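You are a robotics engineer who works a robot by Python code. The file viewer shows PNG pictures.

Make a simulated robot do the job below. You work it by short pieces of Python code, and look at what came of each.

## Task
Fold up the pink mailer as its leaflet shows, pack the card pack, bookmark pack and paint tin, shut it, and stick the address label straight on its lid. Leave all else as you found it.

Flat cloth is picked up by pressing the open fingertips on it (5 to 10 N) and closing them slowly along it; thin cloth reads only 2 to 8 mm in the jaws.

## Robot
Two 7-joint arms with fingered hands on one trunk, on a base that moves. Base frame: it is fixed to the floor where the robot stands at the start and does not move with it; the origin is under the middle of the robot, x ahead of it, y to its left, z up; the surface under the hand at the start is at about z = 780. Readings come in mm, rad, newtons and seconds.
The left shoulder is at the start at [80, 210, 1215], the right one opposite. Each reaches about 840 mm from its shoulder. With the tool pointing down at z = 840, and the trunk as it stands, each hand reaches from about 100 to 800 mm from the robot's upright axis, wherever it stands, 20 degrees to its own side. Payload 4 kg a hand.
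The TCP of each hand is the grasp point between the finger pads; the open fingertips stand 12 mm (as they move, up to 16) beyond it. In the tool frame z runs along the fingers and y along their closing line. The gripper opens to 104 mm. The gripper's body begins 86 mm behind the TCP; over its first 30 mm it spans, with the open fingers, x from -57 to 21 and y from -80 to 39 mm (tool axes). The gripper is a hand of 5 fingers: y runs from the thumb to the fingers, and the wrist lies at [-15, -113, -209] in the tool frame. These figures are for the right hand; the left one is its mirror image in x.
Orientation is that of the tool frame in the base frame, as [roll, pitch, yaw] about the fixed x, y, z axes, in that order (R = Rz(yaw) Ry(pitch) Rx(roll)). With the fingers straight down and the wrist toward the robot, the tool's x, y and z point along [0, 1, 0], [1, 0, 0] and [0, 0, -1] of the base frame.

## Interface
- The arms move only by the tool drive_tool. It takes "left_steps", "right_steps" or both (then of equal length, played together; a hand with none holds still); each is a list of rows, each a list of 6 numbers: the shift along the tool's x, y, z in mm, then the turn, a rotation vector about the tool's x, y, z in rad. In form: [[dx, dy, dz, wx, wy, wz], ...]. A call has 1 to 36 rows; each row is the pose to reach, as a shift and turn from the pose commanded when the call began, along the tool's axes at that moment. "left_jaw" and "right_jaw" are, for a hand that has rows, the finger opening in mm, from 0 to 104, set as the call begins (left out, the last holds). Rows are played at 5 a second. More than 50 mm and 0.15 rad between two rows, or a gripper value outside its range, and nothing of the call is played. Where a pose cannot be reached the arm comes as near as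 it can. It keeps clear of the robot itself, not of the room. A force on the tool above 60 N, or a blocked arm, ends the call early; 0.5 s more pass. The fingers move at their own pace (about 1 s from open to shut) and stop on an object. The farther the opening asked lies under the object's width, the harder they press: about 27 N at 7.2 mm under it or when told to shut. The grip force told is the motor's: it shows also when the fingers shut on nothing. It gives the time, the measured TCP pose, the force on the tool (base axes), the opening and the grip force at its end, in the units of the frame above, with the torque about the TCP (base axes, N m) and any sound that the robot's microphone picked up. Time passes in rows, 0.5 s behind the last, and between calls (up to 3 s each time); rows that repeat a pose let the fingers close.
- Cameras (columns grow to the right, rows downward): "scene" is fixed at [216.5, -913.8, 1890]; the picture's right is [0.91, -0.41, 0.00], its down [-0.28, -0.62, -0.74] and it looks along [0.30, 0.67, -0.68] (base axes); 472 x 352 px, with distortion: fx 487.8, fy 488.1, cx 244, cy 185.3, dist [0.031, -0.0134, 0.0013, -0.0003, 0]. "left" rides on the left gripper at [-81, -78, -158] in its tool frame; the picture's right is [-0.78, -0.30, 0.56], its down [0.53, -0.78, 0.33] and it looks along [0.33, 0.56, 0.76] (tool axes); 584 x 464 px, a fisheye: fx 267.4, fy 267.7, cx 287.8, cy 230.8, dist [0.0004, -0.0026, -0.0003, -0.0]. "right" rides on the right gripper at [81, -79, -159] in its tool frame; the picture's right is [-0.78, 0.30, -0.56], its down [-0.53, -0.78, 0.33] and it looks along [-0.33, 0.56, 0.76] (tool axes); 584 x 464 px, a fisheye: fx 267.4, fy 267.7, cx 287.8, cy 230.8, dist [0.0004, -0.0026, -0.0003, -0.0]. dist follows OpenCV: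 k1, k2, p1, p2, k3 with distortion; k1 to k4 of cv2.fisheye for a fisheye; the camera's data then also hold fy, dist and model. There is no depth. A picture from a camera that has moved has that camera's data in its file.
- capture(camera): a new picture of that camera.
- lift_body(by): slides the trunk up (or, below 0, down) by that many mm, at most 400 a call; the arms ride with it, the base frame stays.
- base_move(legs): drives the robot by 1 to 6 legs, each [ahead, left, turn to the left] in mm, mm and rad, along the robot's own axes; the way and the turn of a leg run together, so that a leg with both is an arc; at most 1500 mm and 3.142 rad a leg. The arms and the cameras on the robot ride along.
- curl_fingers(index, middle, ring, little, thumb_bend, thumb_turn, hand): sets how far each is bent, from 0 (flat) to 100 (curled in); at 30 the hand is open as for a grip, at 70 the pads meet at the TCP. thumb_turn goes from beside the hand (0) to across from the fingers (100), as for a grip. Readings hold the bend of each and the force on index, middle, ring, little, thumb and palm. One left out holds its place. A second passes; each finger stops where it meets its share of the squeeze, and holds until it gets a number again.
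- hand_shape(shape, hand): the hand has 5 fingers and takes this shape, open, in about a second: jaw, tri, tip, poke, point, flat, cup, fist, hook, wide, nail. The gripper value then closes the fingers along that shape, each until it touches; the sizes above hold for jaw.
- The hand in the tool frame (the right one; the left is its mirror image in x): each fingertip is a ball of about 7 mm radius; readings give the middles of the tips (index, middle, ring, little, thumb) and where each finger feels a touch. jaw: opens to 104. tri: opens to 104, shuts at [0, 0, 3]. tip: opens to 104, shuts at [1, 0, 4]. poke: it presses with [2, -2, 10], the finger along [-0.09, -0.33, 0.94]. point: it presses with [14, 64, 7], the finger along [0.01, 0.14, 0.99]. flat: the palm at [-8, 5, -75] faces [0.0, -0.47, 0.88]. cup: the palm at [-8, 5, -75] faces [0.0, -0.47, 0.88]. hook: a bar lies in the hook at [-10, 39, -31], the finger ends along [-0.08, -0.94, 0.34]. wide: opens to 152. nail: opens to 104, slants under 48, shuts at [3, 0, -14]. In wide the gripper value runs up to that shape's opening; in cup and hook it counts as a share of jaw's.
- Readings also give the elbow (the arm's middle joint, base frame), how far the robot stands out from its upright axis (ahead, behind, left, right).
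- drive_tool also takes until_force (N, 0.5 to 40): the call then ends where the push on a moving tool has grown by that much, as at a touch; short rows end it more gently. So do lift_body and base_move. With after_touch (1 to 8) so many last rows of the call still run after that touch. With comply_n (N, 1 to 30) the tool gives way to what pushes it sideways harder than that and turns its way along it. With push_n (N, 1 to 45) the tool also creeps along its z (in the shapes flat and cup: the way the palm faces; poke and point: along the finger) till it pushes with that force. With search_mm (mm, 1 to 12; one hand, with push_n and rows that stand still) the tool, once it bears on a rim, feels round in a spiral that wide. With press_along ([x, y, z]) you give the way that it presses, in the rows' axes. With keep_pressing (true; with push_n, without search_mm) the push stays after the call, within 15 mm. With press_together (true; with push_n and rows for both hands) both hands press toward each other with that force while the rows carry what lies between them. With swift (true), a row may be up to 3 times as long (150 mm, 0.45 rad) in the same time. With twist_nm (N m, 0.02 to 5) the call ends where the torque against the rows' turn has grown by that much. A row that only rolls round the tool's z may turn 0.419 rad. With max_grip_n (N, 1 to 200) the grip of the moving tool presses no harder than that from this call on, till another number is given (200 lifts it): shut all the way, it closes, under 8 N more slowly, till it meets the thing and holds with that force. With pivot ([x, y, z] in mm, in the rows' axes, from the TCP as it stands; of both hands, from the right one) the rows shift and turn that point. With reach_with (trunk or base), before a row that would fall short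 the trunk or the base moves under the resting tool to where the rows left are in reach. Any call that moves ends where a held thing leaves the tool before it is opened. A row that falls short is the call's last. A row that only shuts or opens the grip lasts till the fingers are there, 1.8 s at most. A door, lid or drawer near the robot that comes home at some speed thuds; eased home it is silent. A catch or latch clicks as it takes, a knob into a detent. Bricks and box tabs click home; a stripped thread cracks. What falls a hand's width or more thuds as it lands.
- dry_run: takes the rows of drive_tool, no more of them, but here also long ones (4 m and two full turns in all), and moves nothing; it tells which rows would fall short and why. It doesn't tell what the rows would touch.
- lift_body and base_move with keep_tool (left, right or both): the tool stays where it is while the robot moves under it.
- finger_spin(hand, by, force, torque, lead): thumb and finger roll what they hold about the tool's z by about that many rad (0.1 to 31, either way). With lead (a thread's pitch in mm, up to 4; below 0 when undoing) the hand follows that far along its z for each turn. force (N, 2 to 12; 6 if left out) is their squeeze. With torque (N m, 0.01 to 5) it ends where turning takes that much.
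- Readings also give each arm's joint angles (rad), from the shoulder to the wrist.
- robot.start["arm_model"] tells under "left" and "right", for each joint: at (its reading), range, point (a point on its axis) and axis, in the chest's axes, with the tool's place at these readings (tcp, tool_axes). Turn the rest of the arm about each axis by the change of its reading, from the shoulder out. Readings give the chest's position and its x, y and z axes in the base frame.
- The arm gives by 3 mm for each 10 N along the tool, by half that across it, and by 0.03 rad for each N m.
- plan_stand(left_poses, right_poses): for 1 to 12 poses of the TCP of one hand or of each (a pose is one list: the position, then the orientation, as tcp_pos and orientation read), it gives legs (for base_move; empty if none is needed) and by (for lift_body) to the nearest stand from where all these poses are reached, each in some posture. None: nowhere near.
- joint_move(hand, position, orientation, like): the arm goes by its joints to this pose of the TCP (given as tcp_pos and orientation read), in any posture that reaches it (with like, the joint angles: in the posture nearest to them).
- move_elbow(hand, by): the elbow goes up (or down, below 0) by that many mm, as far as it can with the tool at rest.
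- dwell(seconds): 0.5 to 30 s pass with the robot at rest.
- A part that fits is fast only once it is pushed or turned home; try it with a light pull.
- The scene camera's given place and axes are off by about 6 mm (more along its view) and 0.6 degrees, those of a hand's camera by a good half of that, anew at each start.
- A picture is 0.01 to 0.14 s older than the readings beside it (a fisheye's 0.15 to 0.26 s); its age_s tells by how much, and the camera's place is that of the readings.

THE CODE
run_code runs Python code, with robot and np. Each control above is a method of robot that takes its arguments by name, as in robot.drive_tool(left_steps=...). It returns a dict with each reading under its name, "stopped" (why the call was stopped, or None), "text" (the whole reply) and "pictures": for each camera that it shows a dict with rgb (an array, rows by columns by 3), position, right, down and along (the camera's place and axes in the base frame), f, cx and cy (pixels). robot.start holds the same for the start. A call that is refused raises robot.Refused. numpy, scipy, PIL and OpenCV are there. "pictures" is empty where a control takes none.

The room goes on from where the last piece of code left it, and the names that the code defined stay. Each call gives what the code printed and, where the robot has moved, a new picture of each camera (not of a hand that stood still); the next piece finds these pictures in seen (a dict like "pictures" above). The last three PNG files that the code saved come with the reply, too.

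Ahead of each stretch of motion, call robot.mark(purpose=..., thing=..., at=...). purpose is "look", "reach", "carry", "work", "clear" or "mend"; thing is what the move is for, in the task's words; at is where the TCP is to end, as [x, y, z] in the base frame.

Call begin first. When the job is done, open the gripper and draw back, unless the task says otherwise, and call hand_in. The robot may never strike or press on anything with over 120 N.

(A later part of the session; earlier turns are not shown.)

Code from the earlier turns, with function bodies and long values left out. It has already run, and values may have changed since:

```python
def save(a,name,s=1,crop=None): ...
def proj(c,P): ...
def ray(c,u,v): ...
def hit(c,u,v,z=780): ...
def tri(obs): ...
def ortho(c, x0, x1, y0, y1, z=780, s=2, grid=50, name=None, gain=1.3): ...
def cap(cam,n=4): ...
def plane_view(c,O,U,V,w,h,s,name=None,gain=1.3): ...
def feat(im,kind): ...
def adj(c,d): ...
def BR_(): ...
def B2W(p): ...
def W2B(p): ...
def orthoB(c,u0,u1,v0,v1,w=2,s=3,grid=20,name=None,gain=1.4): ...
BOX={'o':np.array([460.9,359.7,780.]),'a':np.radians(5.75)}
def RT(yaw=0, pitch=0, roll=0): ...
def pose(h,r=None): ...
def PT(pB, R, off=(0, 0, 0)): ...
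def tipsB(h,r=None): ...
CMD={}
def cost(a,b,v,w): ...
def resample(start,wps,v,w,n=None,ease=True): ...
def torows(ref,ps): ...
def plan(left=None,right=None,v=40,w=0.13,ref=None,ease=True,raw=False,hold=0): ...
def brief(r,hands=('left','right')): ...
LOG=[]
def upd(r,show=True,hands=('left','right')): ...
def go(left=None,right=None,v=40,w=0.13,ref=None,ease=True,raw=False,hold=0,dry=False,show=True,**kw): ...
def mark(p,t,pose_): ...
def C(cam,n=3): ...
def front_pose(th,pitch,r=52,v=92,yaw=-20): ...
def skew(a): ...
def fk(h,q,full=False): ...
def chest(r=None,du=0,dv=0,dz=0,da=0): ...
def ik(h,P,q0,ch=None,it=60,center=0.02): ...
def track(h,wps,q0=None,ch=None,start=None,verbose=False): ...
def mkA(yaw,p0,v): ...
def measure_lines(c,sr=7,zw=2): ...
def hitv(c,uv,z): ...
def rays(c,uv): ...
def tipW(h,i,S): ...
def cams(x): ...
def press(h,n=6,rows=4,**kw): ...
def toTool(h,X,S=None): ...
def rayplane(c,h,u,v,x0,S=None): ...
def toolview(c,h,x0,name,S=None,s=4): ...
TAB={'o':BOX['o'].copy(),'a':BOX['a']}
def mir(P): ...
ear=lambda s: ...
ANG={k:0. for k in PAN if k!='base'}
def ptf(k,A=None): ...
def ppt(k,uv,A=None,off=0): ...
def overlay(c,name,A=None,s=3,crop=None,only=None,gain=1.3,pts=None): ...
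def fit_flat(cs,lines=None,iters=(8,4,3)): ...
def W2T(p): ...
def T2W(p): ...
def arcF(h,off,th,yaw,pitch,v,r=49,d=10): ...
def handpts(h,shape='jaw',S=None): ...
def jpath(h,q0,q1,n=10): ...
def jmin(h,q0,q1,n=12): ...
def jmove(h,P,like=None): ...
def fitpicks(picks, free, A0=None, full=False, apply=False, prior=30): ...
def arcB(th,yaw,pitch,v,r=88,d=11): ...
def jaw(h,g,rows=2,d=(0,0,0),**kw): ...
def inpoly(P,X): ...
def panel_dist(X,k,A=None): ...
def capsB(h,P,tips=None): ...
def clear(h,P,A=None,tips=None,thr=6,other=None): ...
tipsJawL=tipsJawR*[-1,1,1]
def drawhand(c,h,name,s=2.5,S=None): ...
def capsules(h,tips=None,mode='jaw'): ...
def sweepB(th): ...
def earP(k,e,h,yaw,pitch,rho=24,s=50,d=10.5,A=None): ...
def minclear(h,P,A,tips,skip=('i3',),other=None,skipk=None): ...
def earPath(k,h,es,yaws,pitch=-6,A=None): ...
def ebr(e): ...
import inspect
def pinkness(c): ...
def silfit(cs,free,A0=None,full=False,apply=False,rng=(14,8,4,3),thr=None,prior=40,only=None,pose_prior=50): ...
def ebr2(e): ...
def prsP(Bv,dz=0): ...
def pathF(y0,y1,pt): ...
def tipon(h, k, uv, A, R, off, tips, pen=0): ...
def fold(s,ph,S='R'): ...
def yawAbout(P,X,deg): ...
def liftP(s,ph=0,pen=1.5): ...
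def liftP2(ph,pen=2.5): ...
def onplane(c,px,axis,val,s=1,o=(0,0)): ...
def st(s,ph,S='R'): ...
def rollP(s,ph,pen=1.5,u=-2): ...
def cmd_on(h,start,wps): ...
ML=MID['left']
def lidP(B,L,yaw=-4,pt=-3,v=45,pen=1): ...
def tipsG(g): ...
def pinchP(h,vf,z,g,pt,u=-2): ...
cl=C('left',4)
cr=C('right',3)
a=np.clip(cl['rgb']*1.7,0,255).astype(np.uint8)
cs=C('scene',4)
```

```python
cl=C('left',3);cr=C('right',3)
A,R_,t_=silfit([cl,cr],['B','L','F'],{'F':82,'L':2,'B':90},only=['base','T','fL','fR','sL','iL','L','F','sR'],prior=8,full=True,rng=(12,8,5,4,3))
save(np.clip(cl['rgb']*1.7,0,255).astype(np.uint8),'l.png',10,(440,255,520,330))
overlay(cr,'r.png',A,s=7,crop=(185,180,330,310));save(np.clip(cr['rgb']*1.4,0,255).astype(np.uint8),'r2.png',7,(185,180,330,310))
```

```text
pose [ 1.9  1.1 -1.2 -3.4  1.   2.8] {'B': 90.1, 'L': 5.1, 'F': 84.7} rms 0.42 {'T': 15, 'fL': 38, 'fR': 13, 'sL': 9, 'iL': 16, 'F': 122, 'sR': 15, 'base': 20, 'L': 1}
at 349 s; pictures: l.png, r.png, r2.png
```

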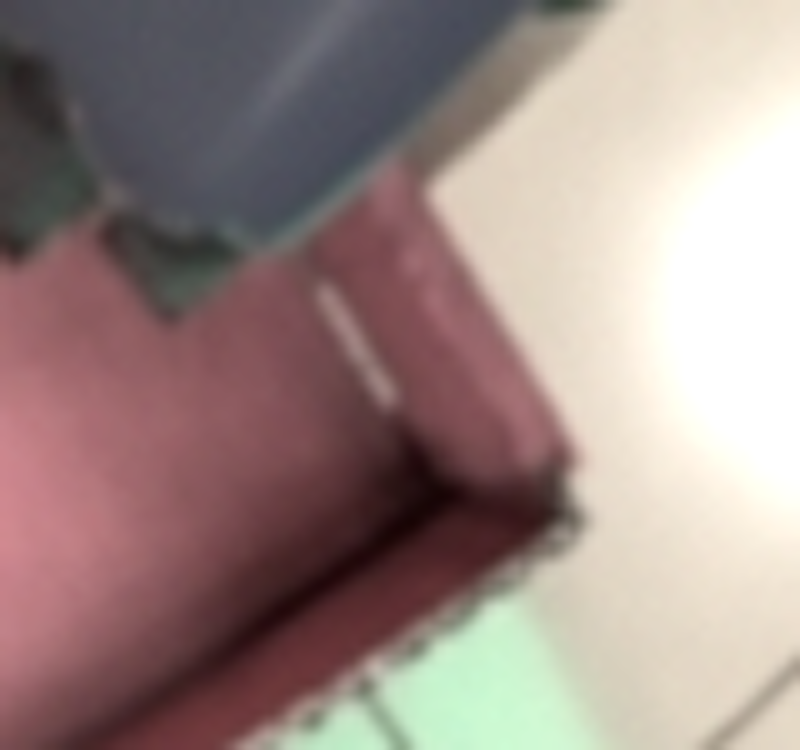

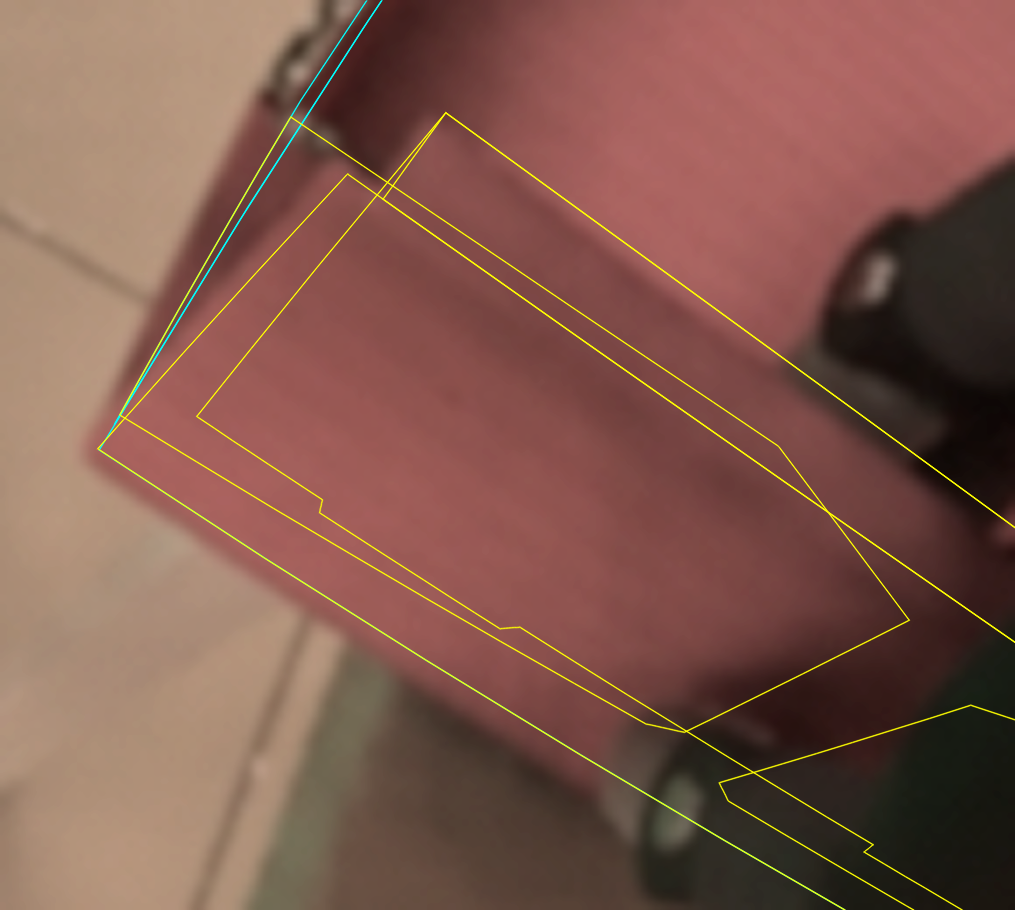

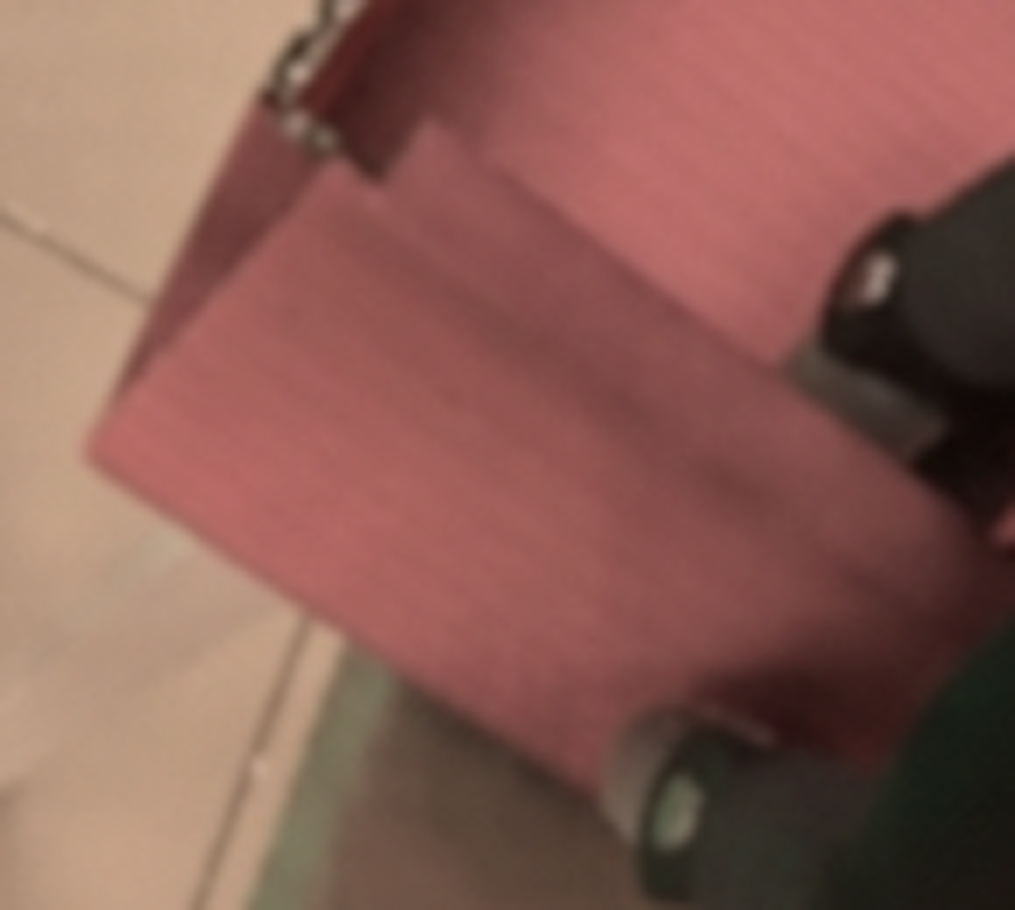

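```python
mark('work','mailer right inner flap',pose('right'))
r=jaw('right',20,rows=4)
cl=C('left',1);cr=C('right',1)
save(np.clip(cl['rgb']*1.7,0,255).astype(np.uint8),'l.png',10,(440,255,520,330));save(np.clip(cr['rgb']*1.4,0,255).astype(np.uint8),'r2.png',7,(185,180,330,310))
```

```text
t 352.5 stopped: None {}
  right tcpB [-12.1, -114.5, 30.6] F(B) [-0.6, 1.0, 1.2] ff [0.6, 0.2, 0.5, 0.0, 0.6, 0.0] gap 17.6 grip 0.8
     tips [[-17.9, -100.0, 28.2], [-1.5, -98.3, 27.1], [16.1, -99.9, 30.9], [29.0, -100.6, 42.8], [-11.8, -128.0, 28.2]] elbowB [-214.0, -424.0, 159.0] q [1.16, 1.09, -1.42, 1.82, 1.64, -1.4, -0.91]
   ['right_touch: [[7.2, 9.1, 4.3], -, [-25.9, 8.4, 1.4], -, [0.0, -6.5, 1.4]]', "right joints allow a turn about the tool's z of: [1.92, -2.618]"]
at 353 s; pictures: scene, right, l.png, r2.png
```

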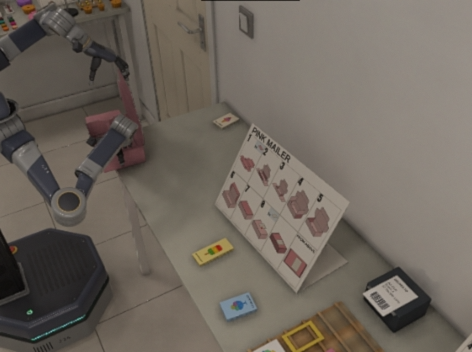

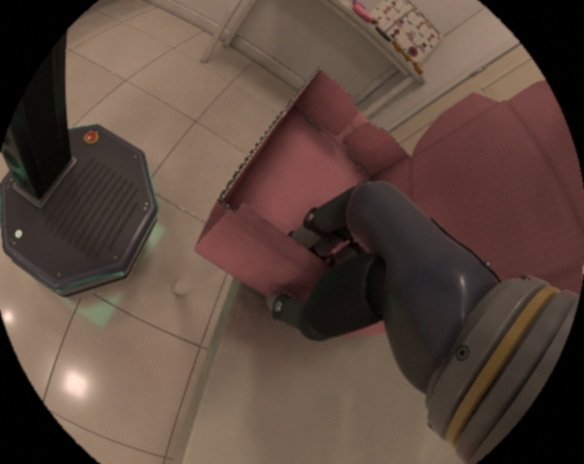

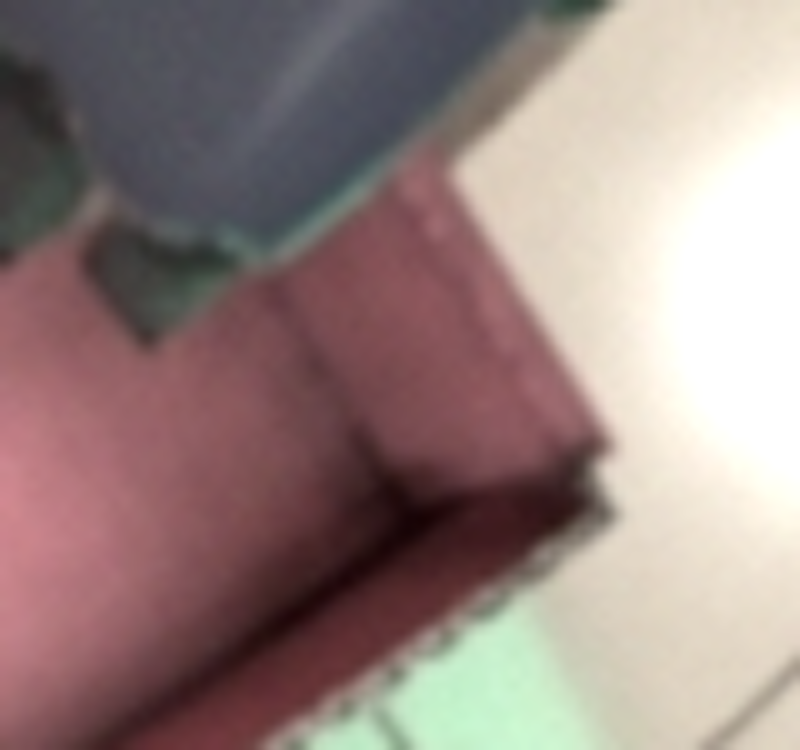

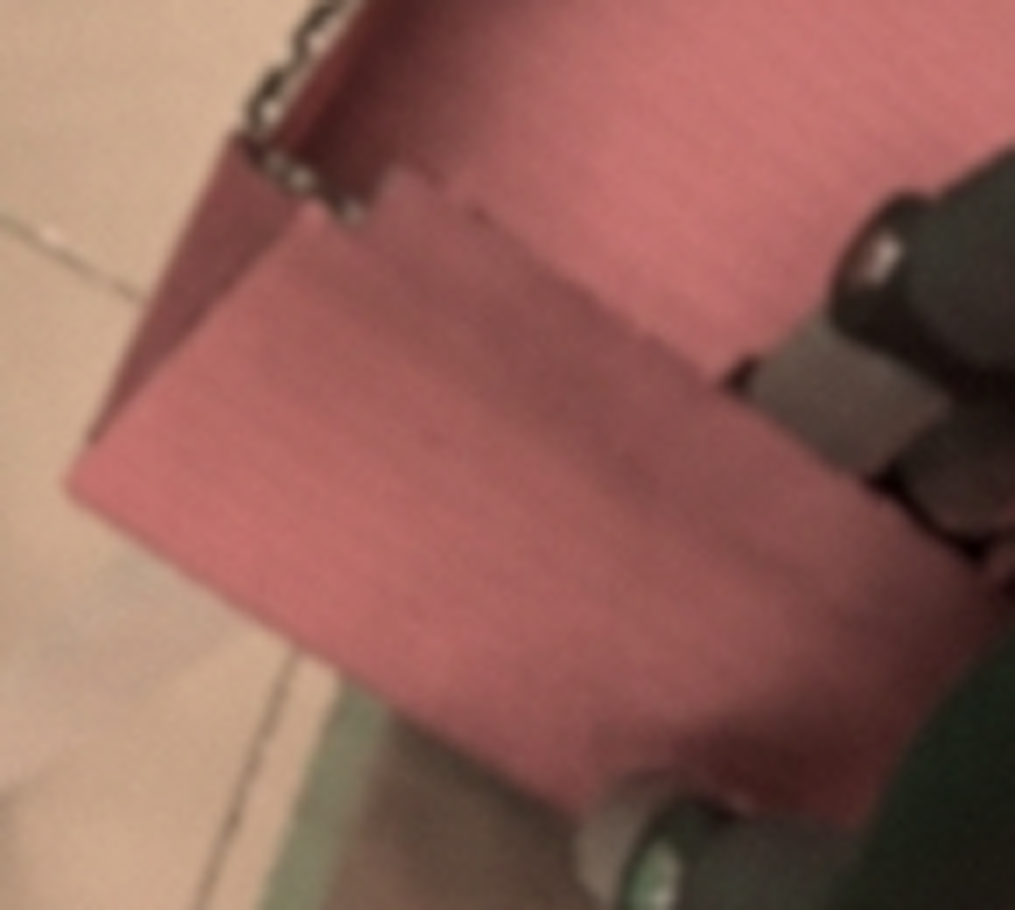

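```python
Pf=PT([-12,-114.5,25],RT(90,1))
r=go(right=[Pf],v=3,w=.06,right_jaw=0,hold=8,ease=False)
Pg=PT([-12,-114.5,9],RT(90,1))
r=go(right=[Pg],ref={'right':CMD['right']},v=3,w=.06,hold=1,ease=False)
print([x for x in r['text'].split('\n') if not x.startswith(('left_','right_','chest'))])
cl=C('left',1);cr=C('right',1)
save(np.clip(cl['rgb']*1.7,0,255).astype(np.uint8),'l.png',10,(440,255,520,330));save(np.clip(cr['rgb']*1.4,0,255).astype(np.uint8),'r2.png',7,(185,170,330,310))
```

```text
t 357.6 stopped: None {}
  right tcpB [-11.3, -114.4, 23.6] F(B) [-0.6, -0.9, 3.4] ff [12.3, 5.6, 2.4, 1.3, 22.3, 0.0] gap 10.6 grip 27.0
     tips [[-17.0, -102.7, 21.0], [-1.1, -102.6, 21.1], [16.8, -103.8, 25.3], [31.3, -103.0, 36.0], [-11.1, -121.5, 22.8]] elbowB [-224.0, -419.0, 154.0] q [1.18, 1.07, -1.44, 1.82, 1.63, -1.39, -0.91]
   ['right_touch: [[5.5, 7.2, 2.6], [-10.4, 6.9, 2.5], [-26.6, 5.9, -0.6], [-42.1, 5.9, -13.2], [0.0, -2.6, 1.1]]', "right joints allow a turn about the tool's z of: [1.92, -2.618]"]
t 359.8 stopped: None {}
  right tcpB [-13.5, -113.8, 21.7] F(B) [-2.4, -6.3, 34.6] ff [14.4, 6.8, 1.9, 1.4, 30.8, 0.0] gap 12.5 grip 27.0
     tips [[-17.6, -103.1, 20.0], [-1.6, -102.8, 20.6], [14.6, -103.3, 23.8], [29.6, -102.8, 35.1], [-13.4, -120.2, 22.5]] elbowB [-222.0, -418.0, 147.0] q [1.18, 1.05, -1.44, 1.81, 1.62, -1.38, -0.93]
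   ['left_touch: [[-7.0, 40.5, -17.8], -, -, -, -]', 'right_touch: [[4.3, 6.0, 1.8], [-11.2, 5.9, 2.2], [-27.5, 6.7, -1.1], [-41.6, 6.4, -12.4], [-0.1, -1.9, 0.2]]', "right joints allow a turn about the tool's z of: [1.92, -2.618]"]
['clock: 359.8', "right joints allow a turn about the tool's z of: [1.92, -2.618]", 'trunk travel left (down, up): [-456.0, 384.0]', 'robot x, y, heading: [-52.5, 613.4, 0.097]', 'stands out: [530.0, 270.0, 346.0, 535.0]']
at 361 s; pictures: scene, right, l.png, r2.png
```

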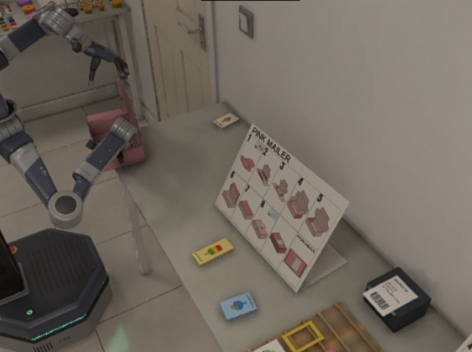

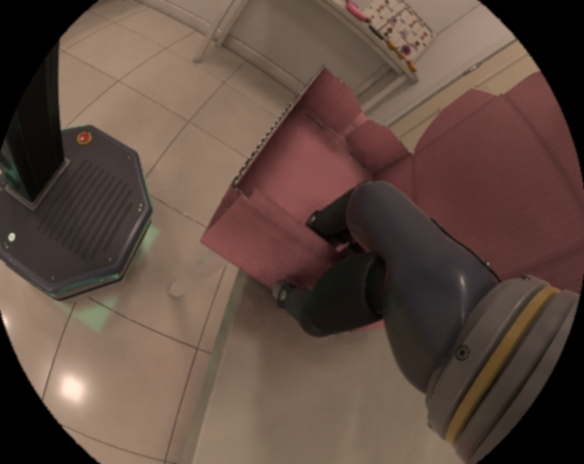

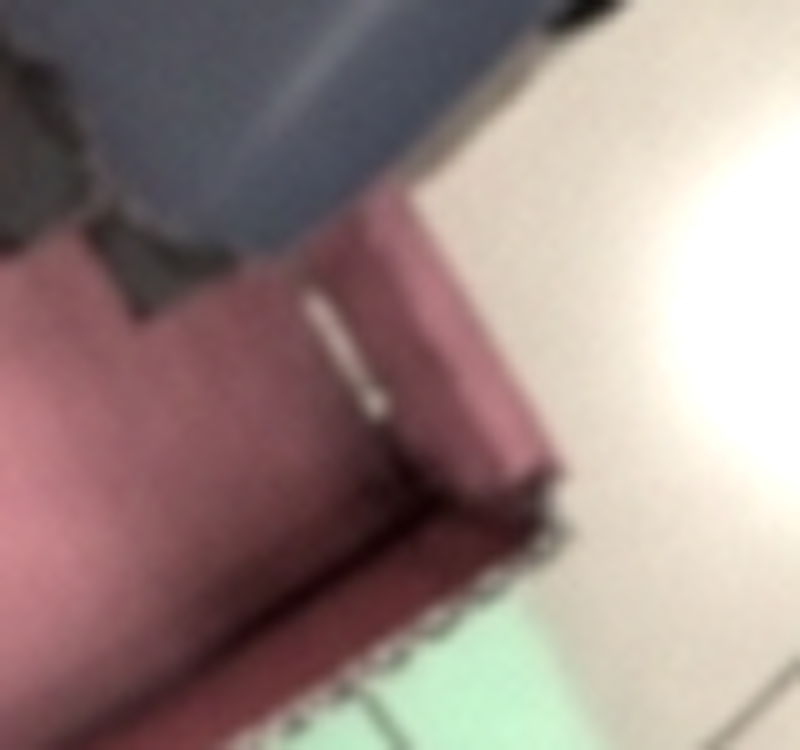

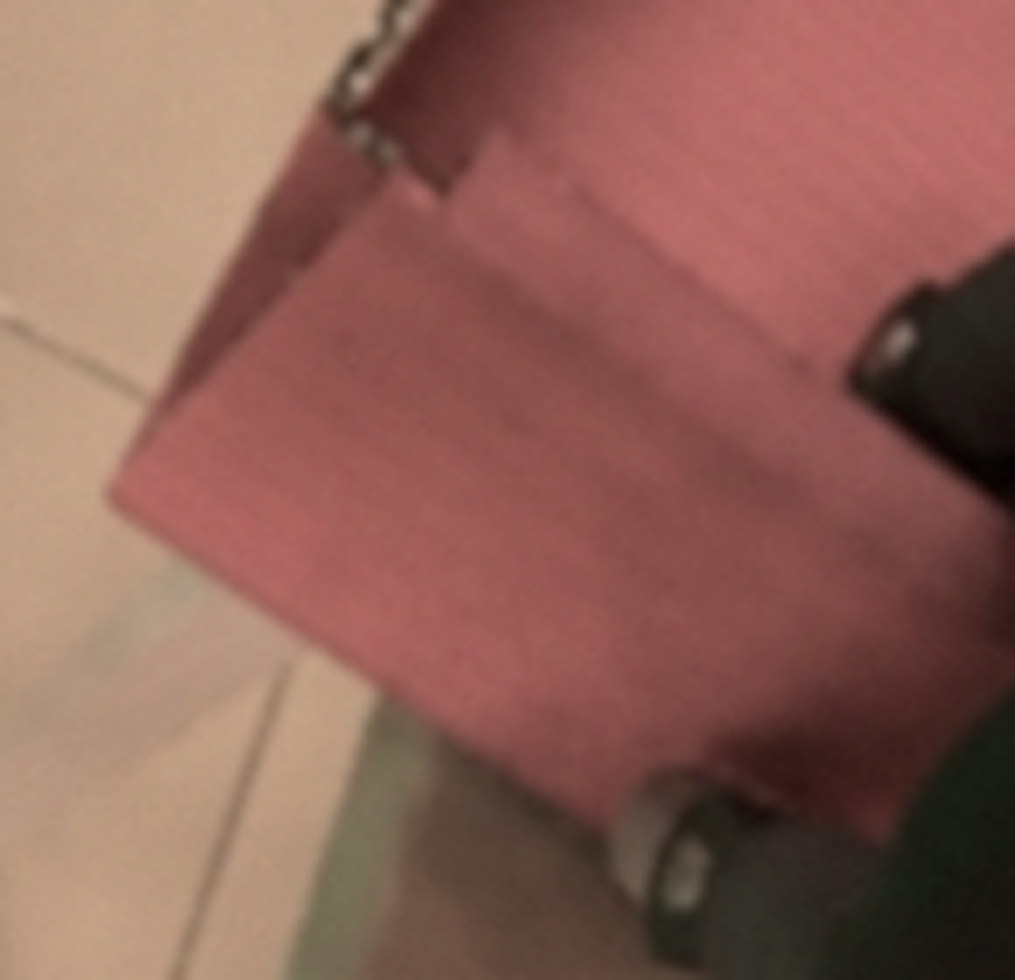

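```python
def relPose(P): return (W2B(P[0]),BR_().T@P[1])
def absPose(Q): return (B2W(Q[0]),BR_()@Q[1])
OLD=dict(o=BOX['o'].copy(),a=BOX['a'])
Pun=PT([-11.5,-114.4,24],RT(90,1));Q=relPose(Pun)
Lup=[PT([100,42,262],RT(-4,-3),ML),PT([100,40,305],RT(-4,-3),ML)]
Lmid=PT([-20,20,290],RT(-2,2),ML)
BOX['o']=T2W([-13,197,0]);BOX['a']=TAB['a']
Pnew=absPose((Q[0]+[0,0,0.5],Q[1]))
IJL=np.array([-6,58.3,3.1])
Lpre=[Lmid,PT([-100,-50,170],RT(0,10,-5),IJL),PT([-112,-85,95],RT(0,18,-8),IJL)]
print(W2B(Lup[-1][0]),W2B(Pun[0]),W2B(Pnew[0]))
oth=capsB('right',Pnew,None)
for P in resample(Lup[-1],Lpre,40,.15): print(W2B(P[0]+P[1]@IJL).round(),minclear('left',P,ANG,tipsJawL,other=oth))
Fp=PT([-85,-90,58],RT(0,18,-8),IJL);print('Fpush',clear('left',Fp,{'F':90},tipsJawL,thr=12,other=oth))
for pt,ro,u in [(0,-10,-55),(8,-10,-55),(15,-8,-55),(8,-15,-52)]:
    Sp=PT([u,-111,80],RT(0,pt,ro),IJL);print(pt,ro,'strip',clear('left',Sp,{'F':90,'rR':90,'iR':90},tipsJawL,thr=12,other=oth),track('left',Lup+Lpre+[Fp,Sp])[:2])
go(left=Lup+Lpre+[Fp,Sp],right=[Pnew],dry=True,v=45,w=.145)
```

```text
[ -1.24966228  80.27026743 312.08233956] [-66.85013171 -61.78836023  24.        ] [ -11.5 -114.4   24.5]
[ 36.  64. 304.] (31, 'T:m3')
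[ -2.  61. 299.] (60, 'T:m2')
[-40.  58. 294.] (93, 'T:m2')
[-68.  48. 282.] (99, '')
[-76.  24. 255.] (99, '')
[-83.   1. 228.] (99, '')
[-91. -23. 201.] (99, '')
[-99. -46. 174.] (81, 'hand')
[-104.  -63.  143.] (63, 'hand')
[-109.  -78.  111.] (41, 'F:m3')
[-112.  -85.   95.] (31, 'F:m3')
Fpush {'F:i2': 10, 'F:i3': 1, 'F:l3': 9, 'F:m2': -2, 'F:m3': -2, 'F:r2': -1, 'F:r3': 0}
0 -10 strip {'eFR:i3': 7, 'hand:m2-palm': -1, 'iR:i3': 4, 'iR:m3': 6, 'rR:i3': 0, 'rR:m3': 7, 'sR:i3': 4} (np.float64(0.0), np.float64(0.1))
8 -10 strip {'eFR:i3': 7, 'hand:m2-palm': 2, 'iR:i3': 4, 'iR:m3': 6, 'rR:i3': 0, 'rR:m3': 7, 'sR:i3': 4} (np.float64(0.0), np.float64(0.1))
15 -8 strip {'eFR:i3': 7, 'hand:m2-palm': 5, 'iR:i3': 4, 'iR:m3': 6, 'rR:i3': 0, 'rR:m3': 8, 'sR:i3': 4} (np.float64(0.0), np.float64(0.1))
8 -15 strip {'eFR:i3': 7, 'hand:m2-palm': 0, 'iR:i3': 4, 'iR:m3': 5, 'rR:i3': 0, 'rR:m3': 7, 'sR:i3': 4} (np.float64(0.0), np.float64(0.1))
14 rows: left hand would fall short: row 10, 11, 12 (row 10: the arm would meet the other arm; short by 15.0 mm and 0.017 rad; another posture of the arm reaches the last pose; with reach_with the robot looks for a place from which the rows are in reach)
left fingertips at the last pose, as now bent (base frame): [[378.0, 434.0, 857.0], [387.0, 452.0, 856.0], [384.0, 469.0, 855.0], [378.0, 489.0, 869.0], [270.0, 426.0, 845.0]]
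right fingertips at the last pose, as now bent (base frame): [[422.0, 447.0, 789.0], [437.0, 448.0, 789.0], [454.0, 450.0, 791.0], [469.0, 451.0, 803.0], [428.0, 429.0, 791.0]]
at 363 s; pictures: scene
```

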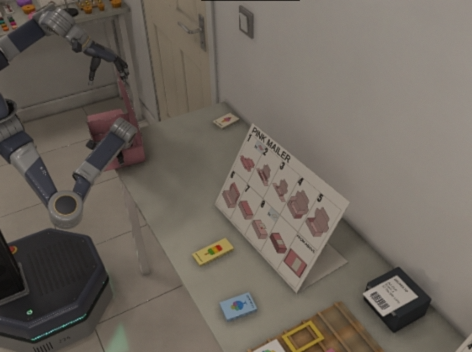

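```python
BOX.update(OLD)
tC=np.array([[5.5,11,3],[-11,11.5,2],[-27.3,11.5,-1],[-42.6,11.5,-12.5],[0,-8,1.2]])
Aq={'sR':90,'rR':55,'iR':125,'F':82,'B':90,'L':2}
for ro in (-35,-40,-45):
    for z in (24,17):
        P=PT([28,-114,z],RT(90,1,ro));X,Rr,N=capsB('right',P,tC);i=np.where(N=='palm')[0];j=i[np.argmin(np.where(abs(X[i,1]+112)<8,X[i,2],999))]
        print(ro,z,'wrist',W2B(P[0]+P[1]@[-15,-113,-209]).round(),'palm',X[j].round(),'idx',W2B(P[0]+P[1]@tC[0]).round(),{k:v for k,v in clear('right',P,Aq,tC,thr=7).items() if not k.endswith('3') or k.startswith(('base','B','L','table'))},track('right',[P])[:2])
go(right=[PT([-12,-114,28],RT(90,1)),PT([28,-114,28],RT(90,1,-40))],dry=True)
```

```text
-35 24 wrist [ -78. -231.  202.] palm [ -32. -108.   93.] idx [  25. -103.   19.] {'iR:i2': 5, 'iR:palm': 2, 'rR:palm': 2, 'sR:t2': 4} (np.float64(0.0), np.float64(0.41))
-35 17 wrist [ -78. -231.  195.] palm [ -32. -108.   86.] idx [  25. -103.   12.] {'base:i3': 2, 'eFR:palm': 3, 'iR:i2': 5, 'iR:palm': -4, 'rR:palm': -4, 'sR:palm': 4, 'sR:t2': 4, 'table:i3': 5} (np.float64(0.0), np.float64(0.39))
-40 24 wrist [ -94. -231.  192.] palm [ -38. -108.   87.] idx [  26. -103.   18.] {'eFR:palm': 4, 'iR:i2': 5, 'iR:palm': -3, 'rR:palm': -3, 'sR:palm': 6, 'sR:t2': 4} (np.float64(0.0), np.float64(0.32))
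-40 17 wrist [ -94. -231.  185.] palm [ -38. -108.   80.] idx [  26. -103.   11.] {'base:i3': 2, 'eFR:palm': -3, 'iR:i2': 5, 'iR:palm': -9, 'rR:palm': -9, 'sR:palm': 0, 'sR:t2': 4, 'table:i3': 5} (np.float64(0.0), np.float64(0.31))
-45 24 wrist [-108. -231.  181.] palm [ -43. -108.   81.] idx [  26. -103.   18.] {'eFR:palm': -1, 'iR:i2': 5, 'iR:palm': -8, 'rR:palm': -8, 'sR:palm': 0, 'sR:t2': 4} (np.float64(0.0), np.float64(0.25))
-45 17 wrist [-108. -231.  174.] palm [ -43. -108.   74.] idx [  26. -103.   11.] {'base:i3': 2, 'eFR:palm': -7, 'iR:i2': 5, 'iR:palm': -14, 'rR:palm': -13, 'sR:palm': -6, 'sR:t2': 4, 'table:i3': 5} (np.float64(0.0), np.float64(0.24))
7 rows: every row is in reach
right fingertips at the last pose, as now bent (base frame): [[405.0, 495.0, 790.0], [416.0, 495.0, 799.0], [427.0, 495.0, 812.0], [431.0, 495.0, 831.0], [407.0, 477.0, 794.0]]
at 365 s; pictures: scene
```

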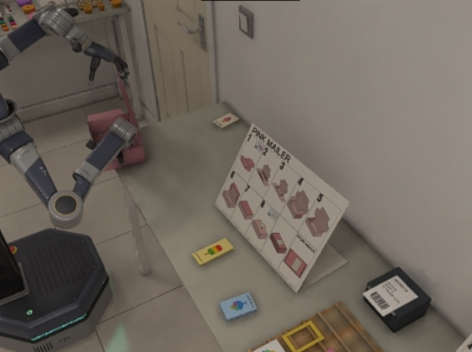

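```python
Q=relPose(PT([-12.5,-114,22.5],RT(90,1,14)))
BOX['o']=T2W([-13,197,0]);BOX['a']=TAB['a']
Pnew=absPose(Q);oth=capsB('right',Pnew,tC)
print(clear('right',Pnew,{'B':90,'L':2},tC,thr=14))
for yaw,pt,ro in [(0,12,-12),(-15,12,-12),(-25,15,-15),(-15,20,-20)]:
    Lpre=[Lmid,PT([-100,-40,170],RT(yaw,10,ro),IJL),PT([-112,-70,85],RT(yaw,18,ro),IJL)]
    Fp=PT([-86,-72,56],RT(yaw,22,ro),IJL);Sp=PT([-56,-111,80],RT(yaw,pt,ro),IJL)
    d=robot.dry_run(**{h+'_steps':torows(pose(h),o) for h,o in plan(left=Lup+Lpre+[Fp,Sp],right=[Pnew]+[Pnew],v=70,w=.3)[1].items()})
    print(yaw,pt,ro,'F',clear('left',Fp,{'F':90},tipsJawL,thr=4,other=oth),'S',clear('left',Sp,{'F':90,'rR':90,'iR':90},tipsJawL,thr=9,other=oth),d['text'][:170].split('\n')[0])
```

```text
{'B:palm': 12, 'L:l1': 10, 'L:palm': 6, 'base:i3': 12, 'base:m3': 9, 'base:r3': 8, 'base:t3': 12, 'eBR:l2': 14, 'eBR:l3': 3, 'eBR:m3': 5, 'eBR:r3': 3, 'eBR:t2': 12, 'eBR:t3': 11, 'eFR:i2': 11, 'eFR:i3': 3, 'eFR:m3': 3, 'eFR:t2': 8, 'eFR:t3': -1, 'fR:l1': 13, 'fR:palm': 7, 'fR:wrist': -2, 'iR:i1': 12, 'iR:i2': 5, 'iR:i3': -3, 'iR:l1': 7, 'iR:l2': 8, 'iR:l3': -3, 'iR:m2': 13, 'iR:m3': -3, 'iR:palm': 3, 'iR:r2': 12, 'iR:r3': -3, 'iR:t2': 13, 'iR:t3': 5, 'rR:l1': 10, 'rR:palm': 4, 'sR:i3': 6, 'sR:l3': 6, 'sR:m3': 7, 'sR:palm': 13, 'sR:r3': 6, 'sR:t1': 14, 'sR:t2': 4, 'sR:t3': -5, 'table:m3': 12, 'table:r3': 11}
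0 12 -12 F {'F:i3': 2, 'F:m2': -2, 'F:m3': -1, 'F:r2': 0, 'F:r3': 2} S {'eFR:i3': 7, 'hand:m2-palm': 22, 'iR:i3': 4, 'iR:m3': 6, 'rR:i3': 0, 'rR:m3': 7, 'sR:i3': 4} every row is in reach
-15 12 -12 F {'F:i3': 2, 'F:l3': -3, 'F:m2': -7, 'F:m3': -5, 'F:r2': -9, 'F:r3': -8} S {'eFR:i3': 7, 'hand:r2-palm': 17, 'iR:i3': 4, 'iR:m3': 5, 'rR:i3': 0, 'rR:m3': 6, 'sR:i3': 4} every row is in reach
-25 15 -15 F {'F:i3': 2, 'F:l2': -1, 'F:l3': -5, 'F:m2': -8, 'F:m3': -8, 'F:r2': -5, 'F:r3': -5} S {'eFR:i3': 7, 'hand:r2-palm': 12, 'iR:i3': 4, 'iR:m3': 3, 'rR:i3': 0, 'rR:m3': 5, 'sR:i3': 4} every row is in reach
-15 20 -20 F {'F:i3': 2, 'F:l2': -1, 'F:l3': -3, 'F:m2': -8, 'F:m3': -7, 'F:r2': -10, 'F:r3': -8} S {'eFR:i3': 7, 'hand:m2-palm': 20, 'iR:i3': 4, 'iR:m3': 3, 'rR:i3': 0, 'rR:m3': 5, 'sR:i3': 4} every row is in reach
at 368 s; pictures: scene
```

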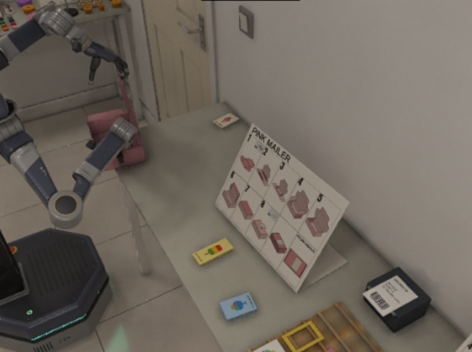

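```python
BOX.update(OLD)
for ro in (10,14,18,21):
    P=PT([-12.5,-114,22],RT(90,9,ro));print(ro,{k:v for k,v in clear('right',P,{'B':90,'L':1},tC,thr=8).items() if not (k[-1] in '23' and k[0] in 'eis')})
W=[PT([-12,-114.5,13],RT(90,5,8)),PT([-12,-114.5,13],RT(90,9,16))]
mark('work','mailer right inner flap',W[-1])
r=go(right=W,ref={'right':CMD['right']},v=5,w=.04,hold=1)
print([x for x in r['text'].split('\n') if not x.startswith(('left_','right_','chest'))],r['right_torque'])
cl=C('left',1);cr=C('right',1)
save(np.clip(cl['rgb']*1.5,0,255).astype(np.uint8),'l.png',5,(380,170,560,340));save(np.clip(cr['rgb']*1.4,0,255).astype(np.uint8),'r2.png',5,(160,150,380,350))
```

```text
10 {'iR:i1': 5, 'iR:l1': 1, 'iR:palm': 4, 'rR:l1': 4, 'rR:palm': 3}
14 {'L:palm': 6, 'fR:palm': 6, 'iR:i1': 5, 'iR:l1': -1, 'iR:palm': 0, 'rR:l1': 2, 'rR:palm': -1, 'sR:palm': 8}
18 {'B:palm': 6, 'L:l1': 6, 'L:palm': 1, 'base:r3': 7, 'eBR:l1': 6, 'eBR:palm': 5, 'fR:l1': 6, 'fR:palm': 1, 'iR:i1': 5, 'iR:l1': -3, 'iR:palm': -5, 'iR:r1': 7, 'rR:l1': -1, 'rR:palm': -5, 'sR:l1': 7, 'sR:palm': 3}
21 {'B:l1': 6, 'B:palm': 1, 'L:l1': 3, 'L:palm': -2, 'base:r3': 6, 'eBR:l1': 4, 'eBR:palm': 2, 'fR:l1': 3, 'fR:palm': -2, 'fR:wrist': 8, 'iR:i1': 5, 'iR:l1': -5, 'iR:palm': -9, 'iR:r1': 6, 'rR:l1': -2, 'rR:palm': -9, 'sR:l1': 5, 'sR:palm': 0}
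t 371.6 stopped: None {}
  right tcpB [-11.9, -113.3, 21.6] F(B) [-2.2, -3.8, 20.6] ff [12.3, 6.7, 2.3, 3.6, 29.0, 0.1] gap 12.5 grip 26.8
     tips [[-16.7, -100.8, 21.7], [-1.7, -100.6, 17.9], [15.0, -100.7, 17.2], [32.9, -103.0, 24.1], [-13.0, -118.9, 21.6]] elbowB [-202.0, -409.0, 147.0] q [1.1, 1.03, -1.39, 1.56, 1.85, -1.52, -0.96]
   ['left_touch: [[-4.7, 42.4, 6.2], -, -, -, -]', 'right_touch: [[4.7, 8.1, 2.5], [-10.5, 7.2, 2.2], [-27.9, 6.9, -1.3], [-41.7, 8.0, -13.1], [-0.7, -2.6, 1.0]]', "right joints allow a turn about the tool's z of: [4.014, -2.269]"]
['clock: 371.6', "right joints allow a turn about the tool's z of: [4.014, -2.269]", 'trunk travel left (down, up): [-456.0, 384.0]', 'robot x, y, heading: [-52.4, 613.5, 0.099]', 'stands out: [530.0, 270.0, 346.0, 521.0]'] [0.0, -0.3, 0.29]
at 373 s; pictures: scene, right, l.png, r2.png
```

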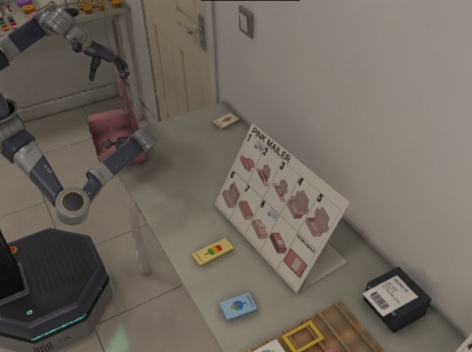

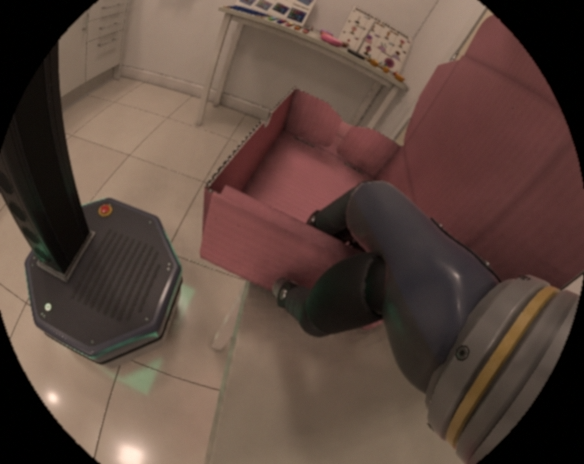

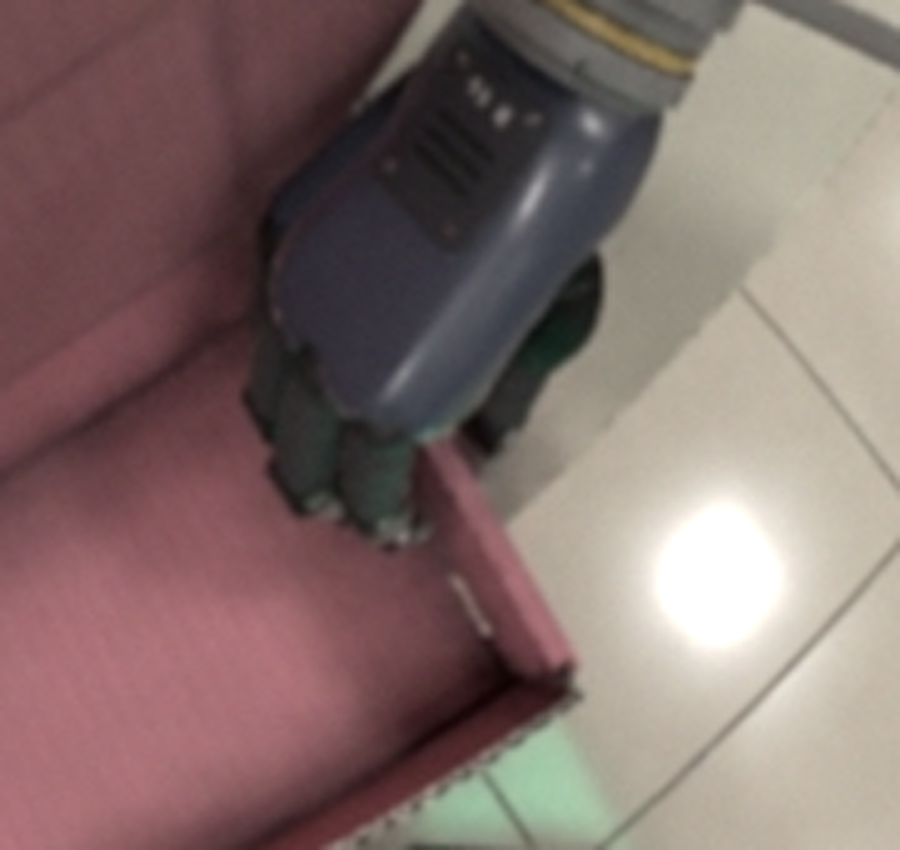

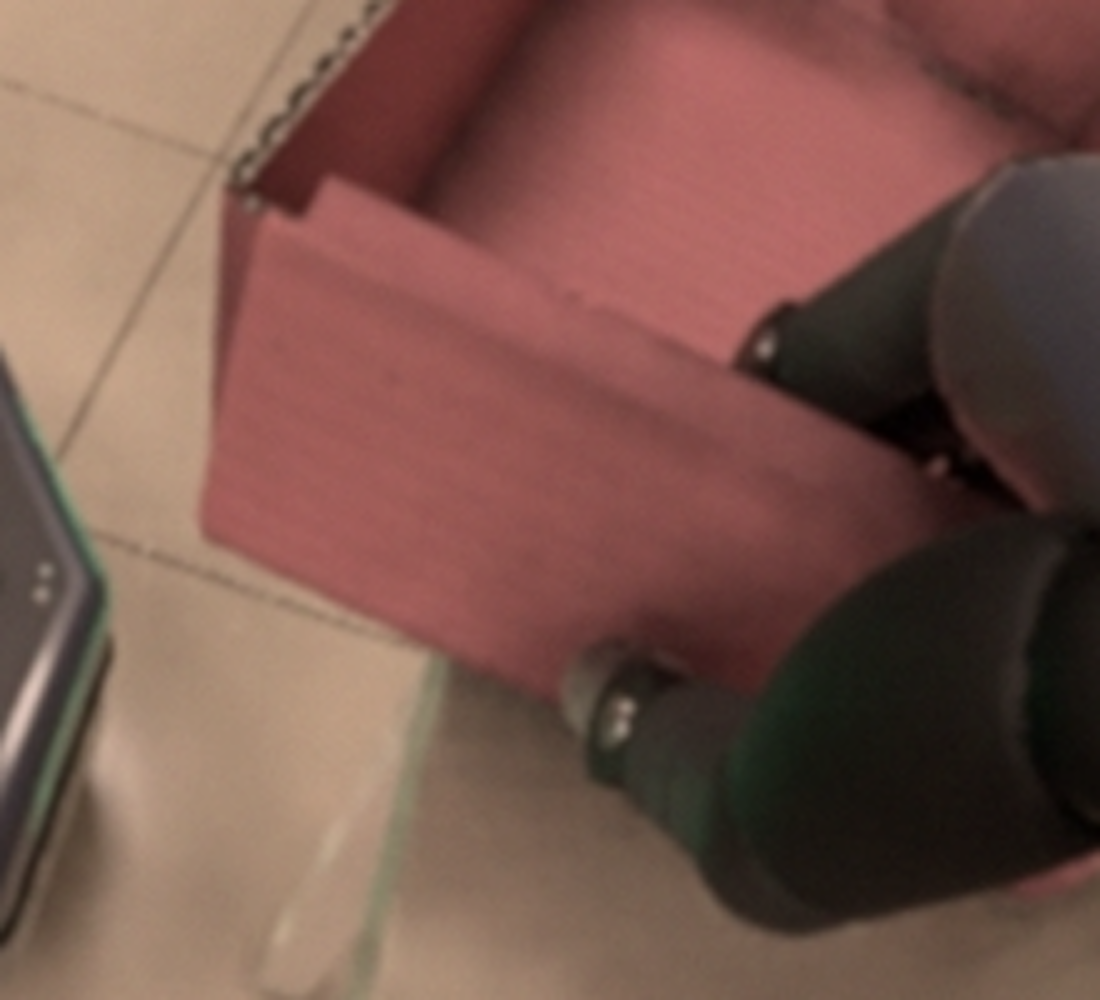

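```python
W=[PT([-12,-114,10],RT(90,9,19.5))]
r=go(right=W,ref={'right':CMD['right']},v=3,w=.03,hold=4,ease=False,right_jaw=0,max_grip_n=4)
print([x for x in r['text'].split('\n') if not x.startswith(('left_','right_','chest'))],r['right_torque'])
cl=C('left',1);cr=C('right',1)
save(np.clip(cl['rgb']*1.5,0,255).astype(np.uint8),'l.png',5,(380,170,560,340));save(np.clip(cr['rgb']*1.4,0,255).astype(np.uint8),'r2.png',5,(160,150,380,350))
```

```text
t 376.5 stopped: None {}
  right tcpB [-10.7, -111.3, 15.5] F(B) [0.7, 0.1, 16.3] ff [0.9, 1.2, 8.3, 4.3, 2.2, 1.8] gap 12.8 grip 3.3
     tips [[-17.5, -98.9, 16.4], [-0.1, -98.8, 11.3], [16.7, -98.4, 10.8], [35.0, -101.9, 15.0], [-12.3, -120.2, 12.7]] elbowB [-197.0, -404.0, 148.0] q [1.08, 1.04, -1.41, 1.52, 1.88, -1.52, -0.95]
   ['right_touch: [[6.5, 5.8, 2.8], [-14.8, 8.8, 10.0], [-30.7, 10.0, 5.9], [-49.2, 15.0, -72.6], [1.5, -4.1, 2.9]]', "right joints allow a turn about the tool's z of: [4.014, -2.094]"]
['clock: 376.5', "right joints allow a turn about the tool's z of: [4.014, -2.094]", 'trunk travel left (down, up): [-456.0, 384.0]', 'robot x, y, heading: [-52.4, 613.5, 0.099]', 'stands out: [531.0, 270.0, 347.0, 520.0]'] [-0.05, -0.62, 0.19]
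at 378 s; pictures: scene, right, l.png, r2.png
```

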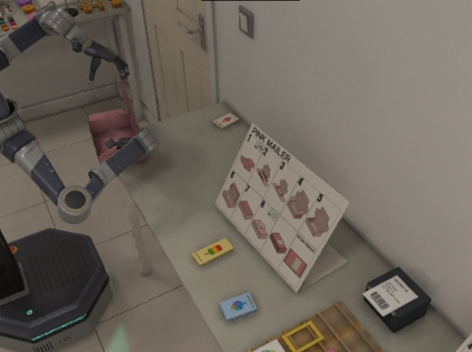

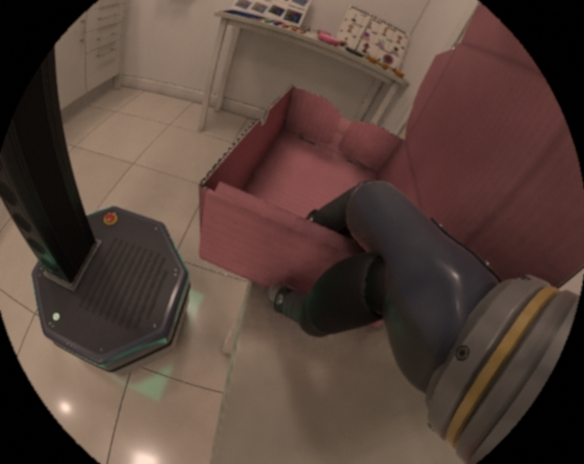

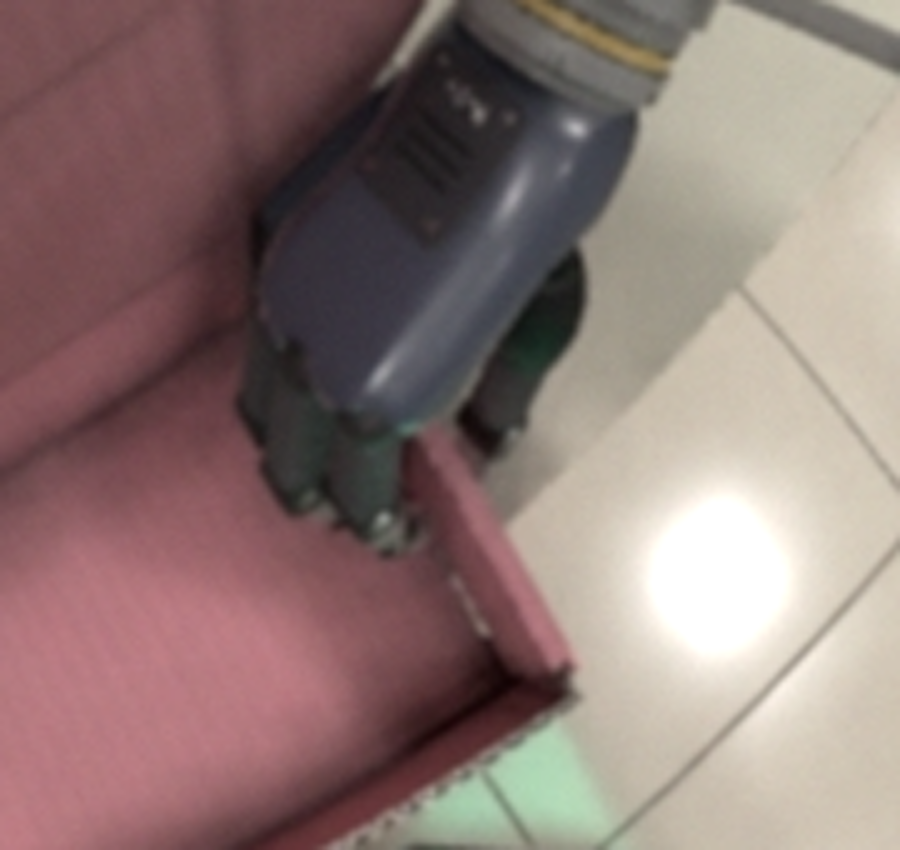

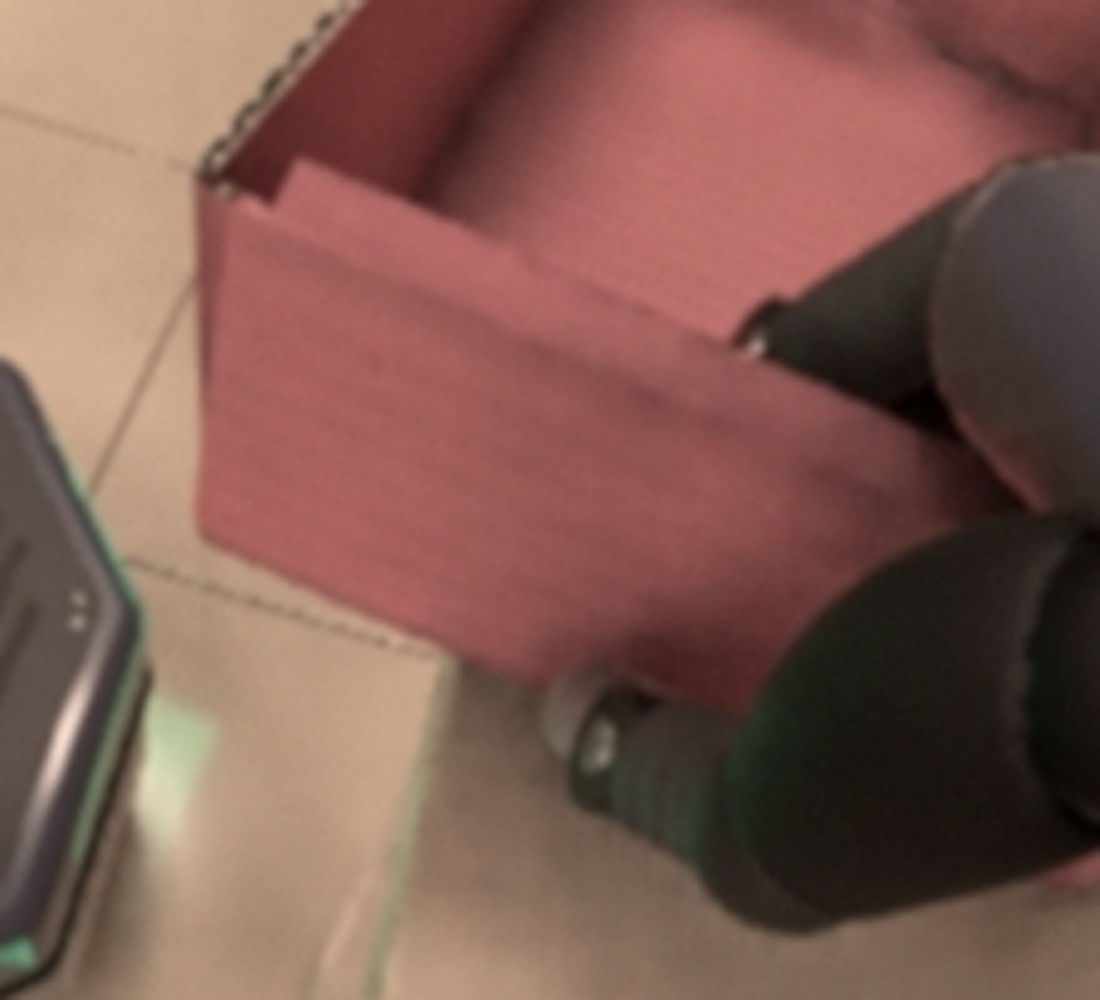

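```python
p,R=pose('right');print(W2B(p+R@np.array([-49.2,15,-72.6])))
r=jaw('right',22,rows=5)
print([x for x in r['text'].split('\n') if not x.startswith(('left_','right_','chest'))],r['right_torque'])
cl=C('left',2);cr=C('right',1)
save(np.clip(cl['rgb']*1.5,0,255).astype(np.uint8),'l.png',9,(420,230,520,330));save(np.clip(cr['rgb']*1.4,0,255).astype(np.uint8),'r2.png',5,(160,150,380,350))
```

```text
[  59.28424136 -108.41960629   70.41736666]
t 382.1 stopped: None {}
  right tcpB [-10.7, -112.5, 16.7] F(B) [0.5, 1.5, 0.5] ff [0.2, 0.4, 0.4, 0.3, 0.3, 0.0] gap 22.0 grip 0.1
     tips [[-16.5, -94.5, 18.8], [-0.1, -94.0, 12.2], [16.2, -95.1, 11.7], [34.2, -97.7, 17.6], [-13.9, -126.7, 12.9]] elbowB [-200.0, -404.0, 147.0] q [1.08, 1.04, -1.4, 1.52, 1.87, -1.52, -0.95]
   ['right_touch: [-, [-11.0, 11.4, 3.9], [-30.6, 13.8, 5.1], [-42.8, 11.3, -11.8], -]', "right joints allow a turn about the tool's z of: [4.014, -2.094]"]
['clock: 382.1', "right joints allow a turn about the tool's z of: [4.014, -2.094]", 'trunk travel left (down, up): [-455.0, 385.0]', 'robot x, y, heading: [-52.4, 613.5, 0.099]', 'stands out: [531.0, 270.0, 346.0, 521.0]'] [0.0, -0.03, 0.01]
at 384 s; pictures: scene, right, l.png, r2.png
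```

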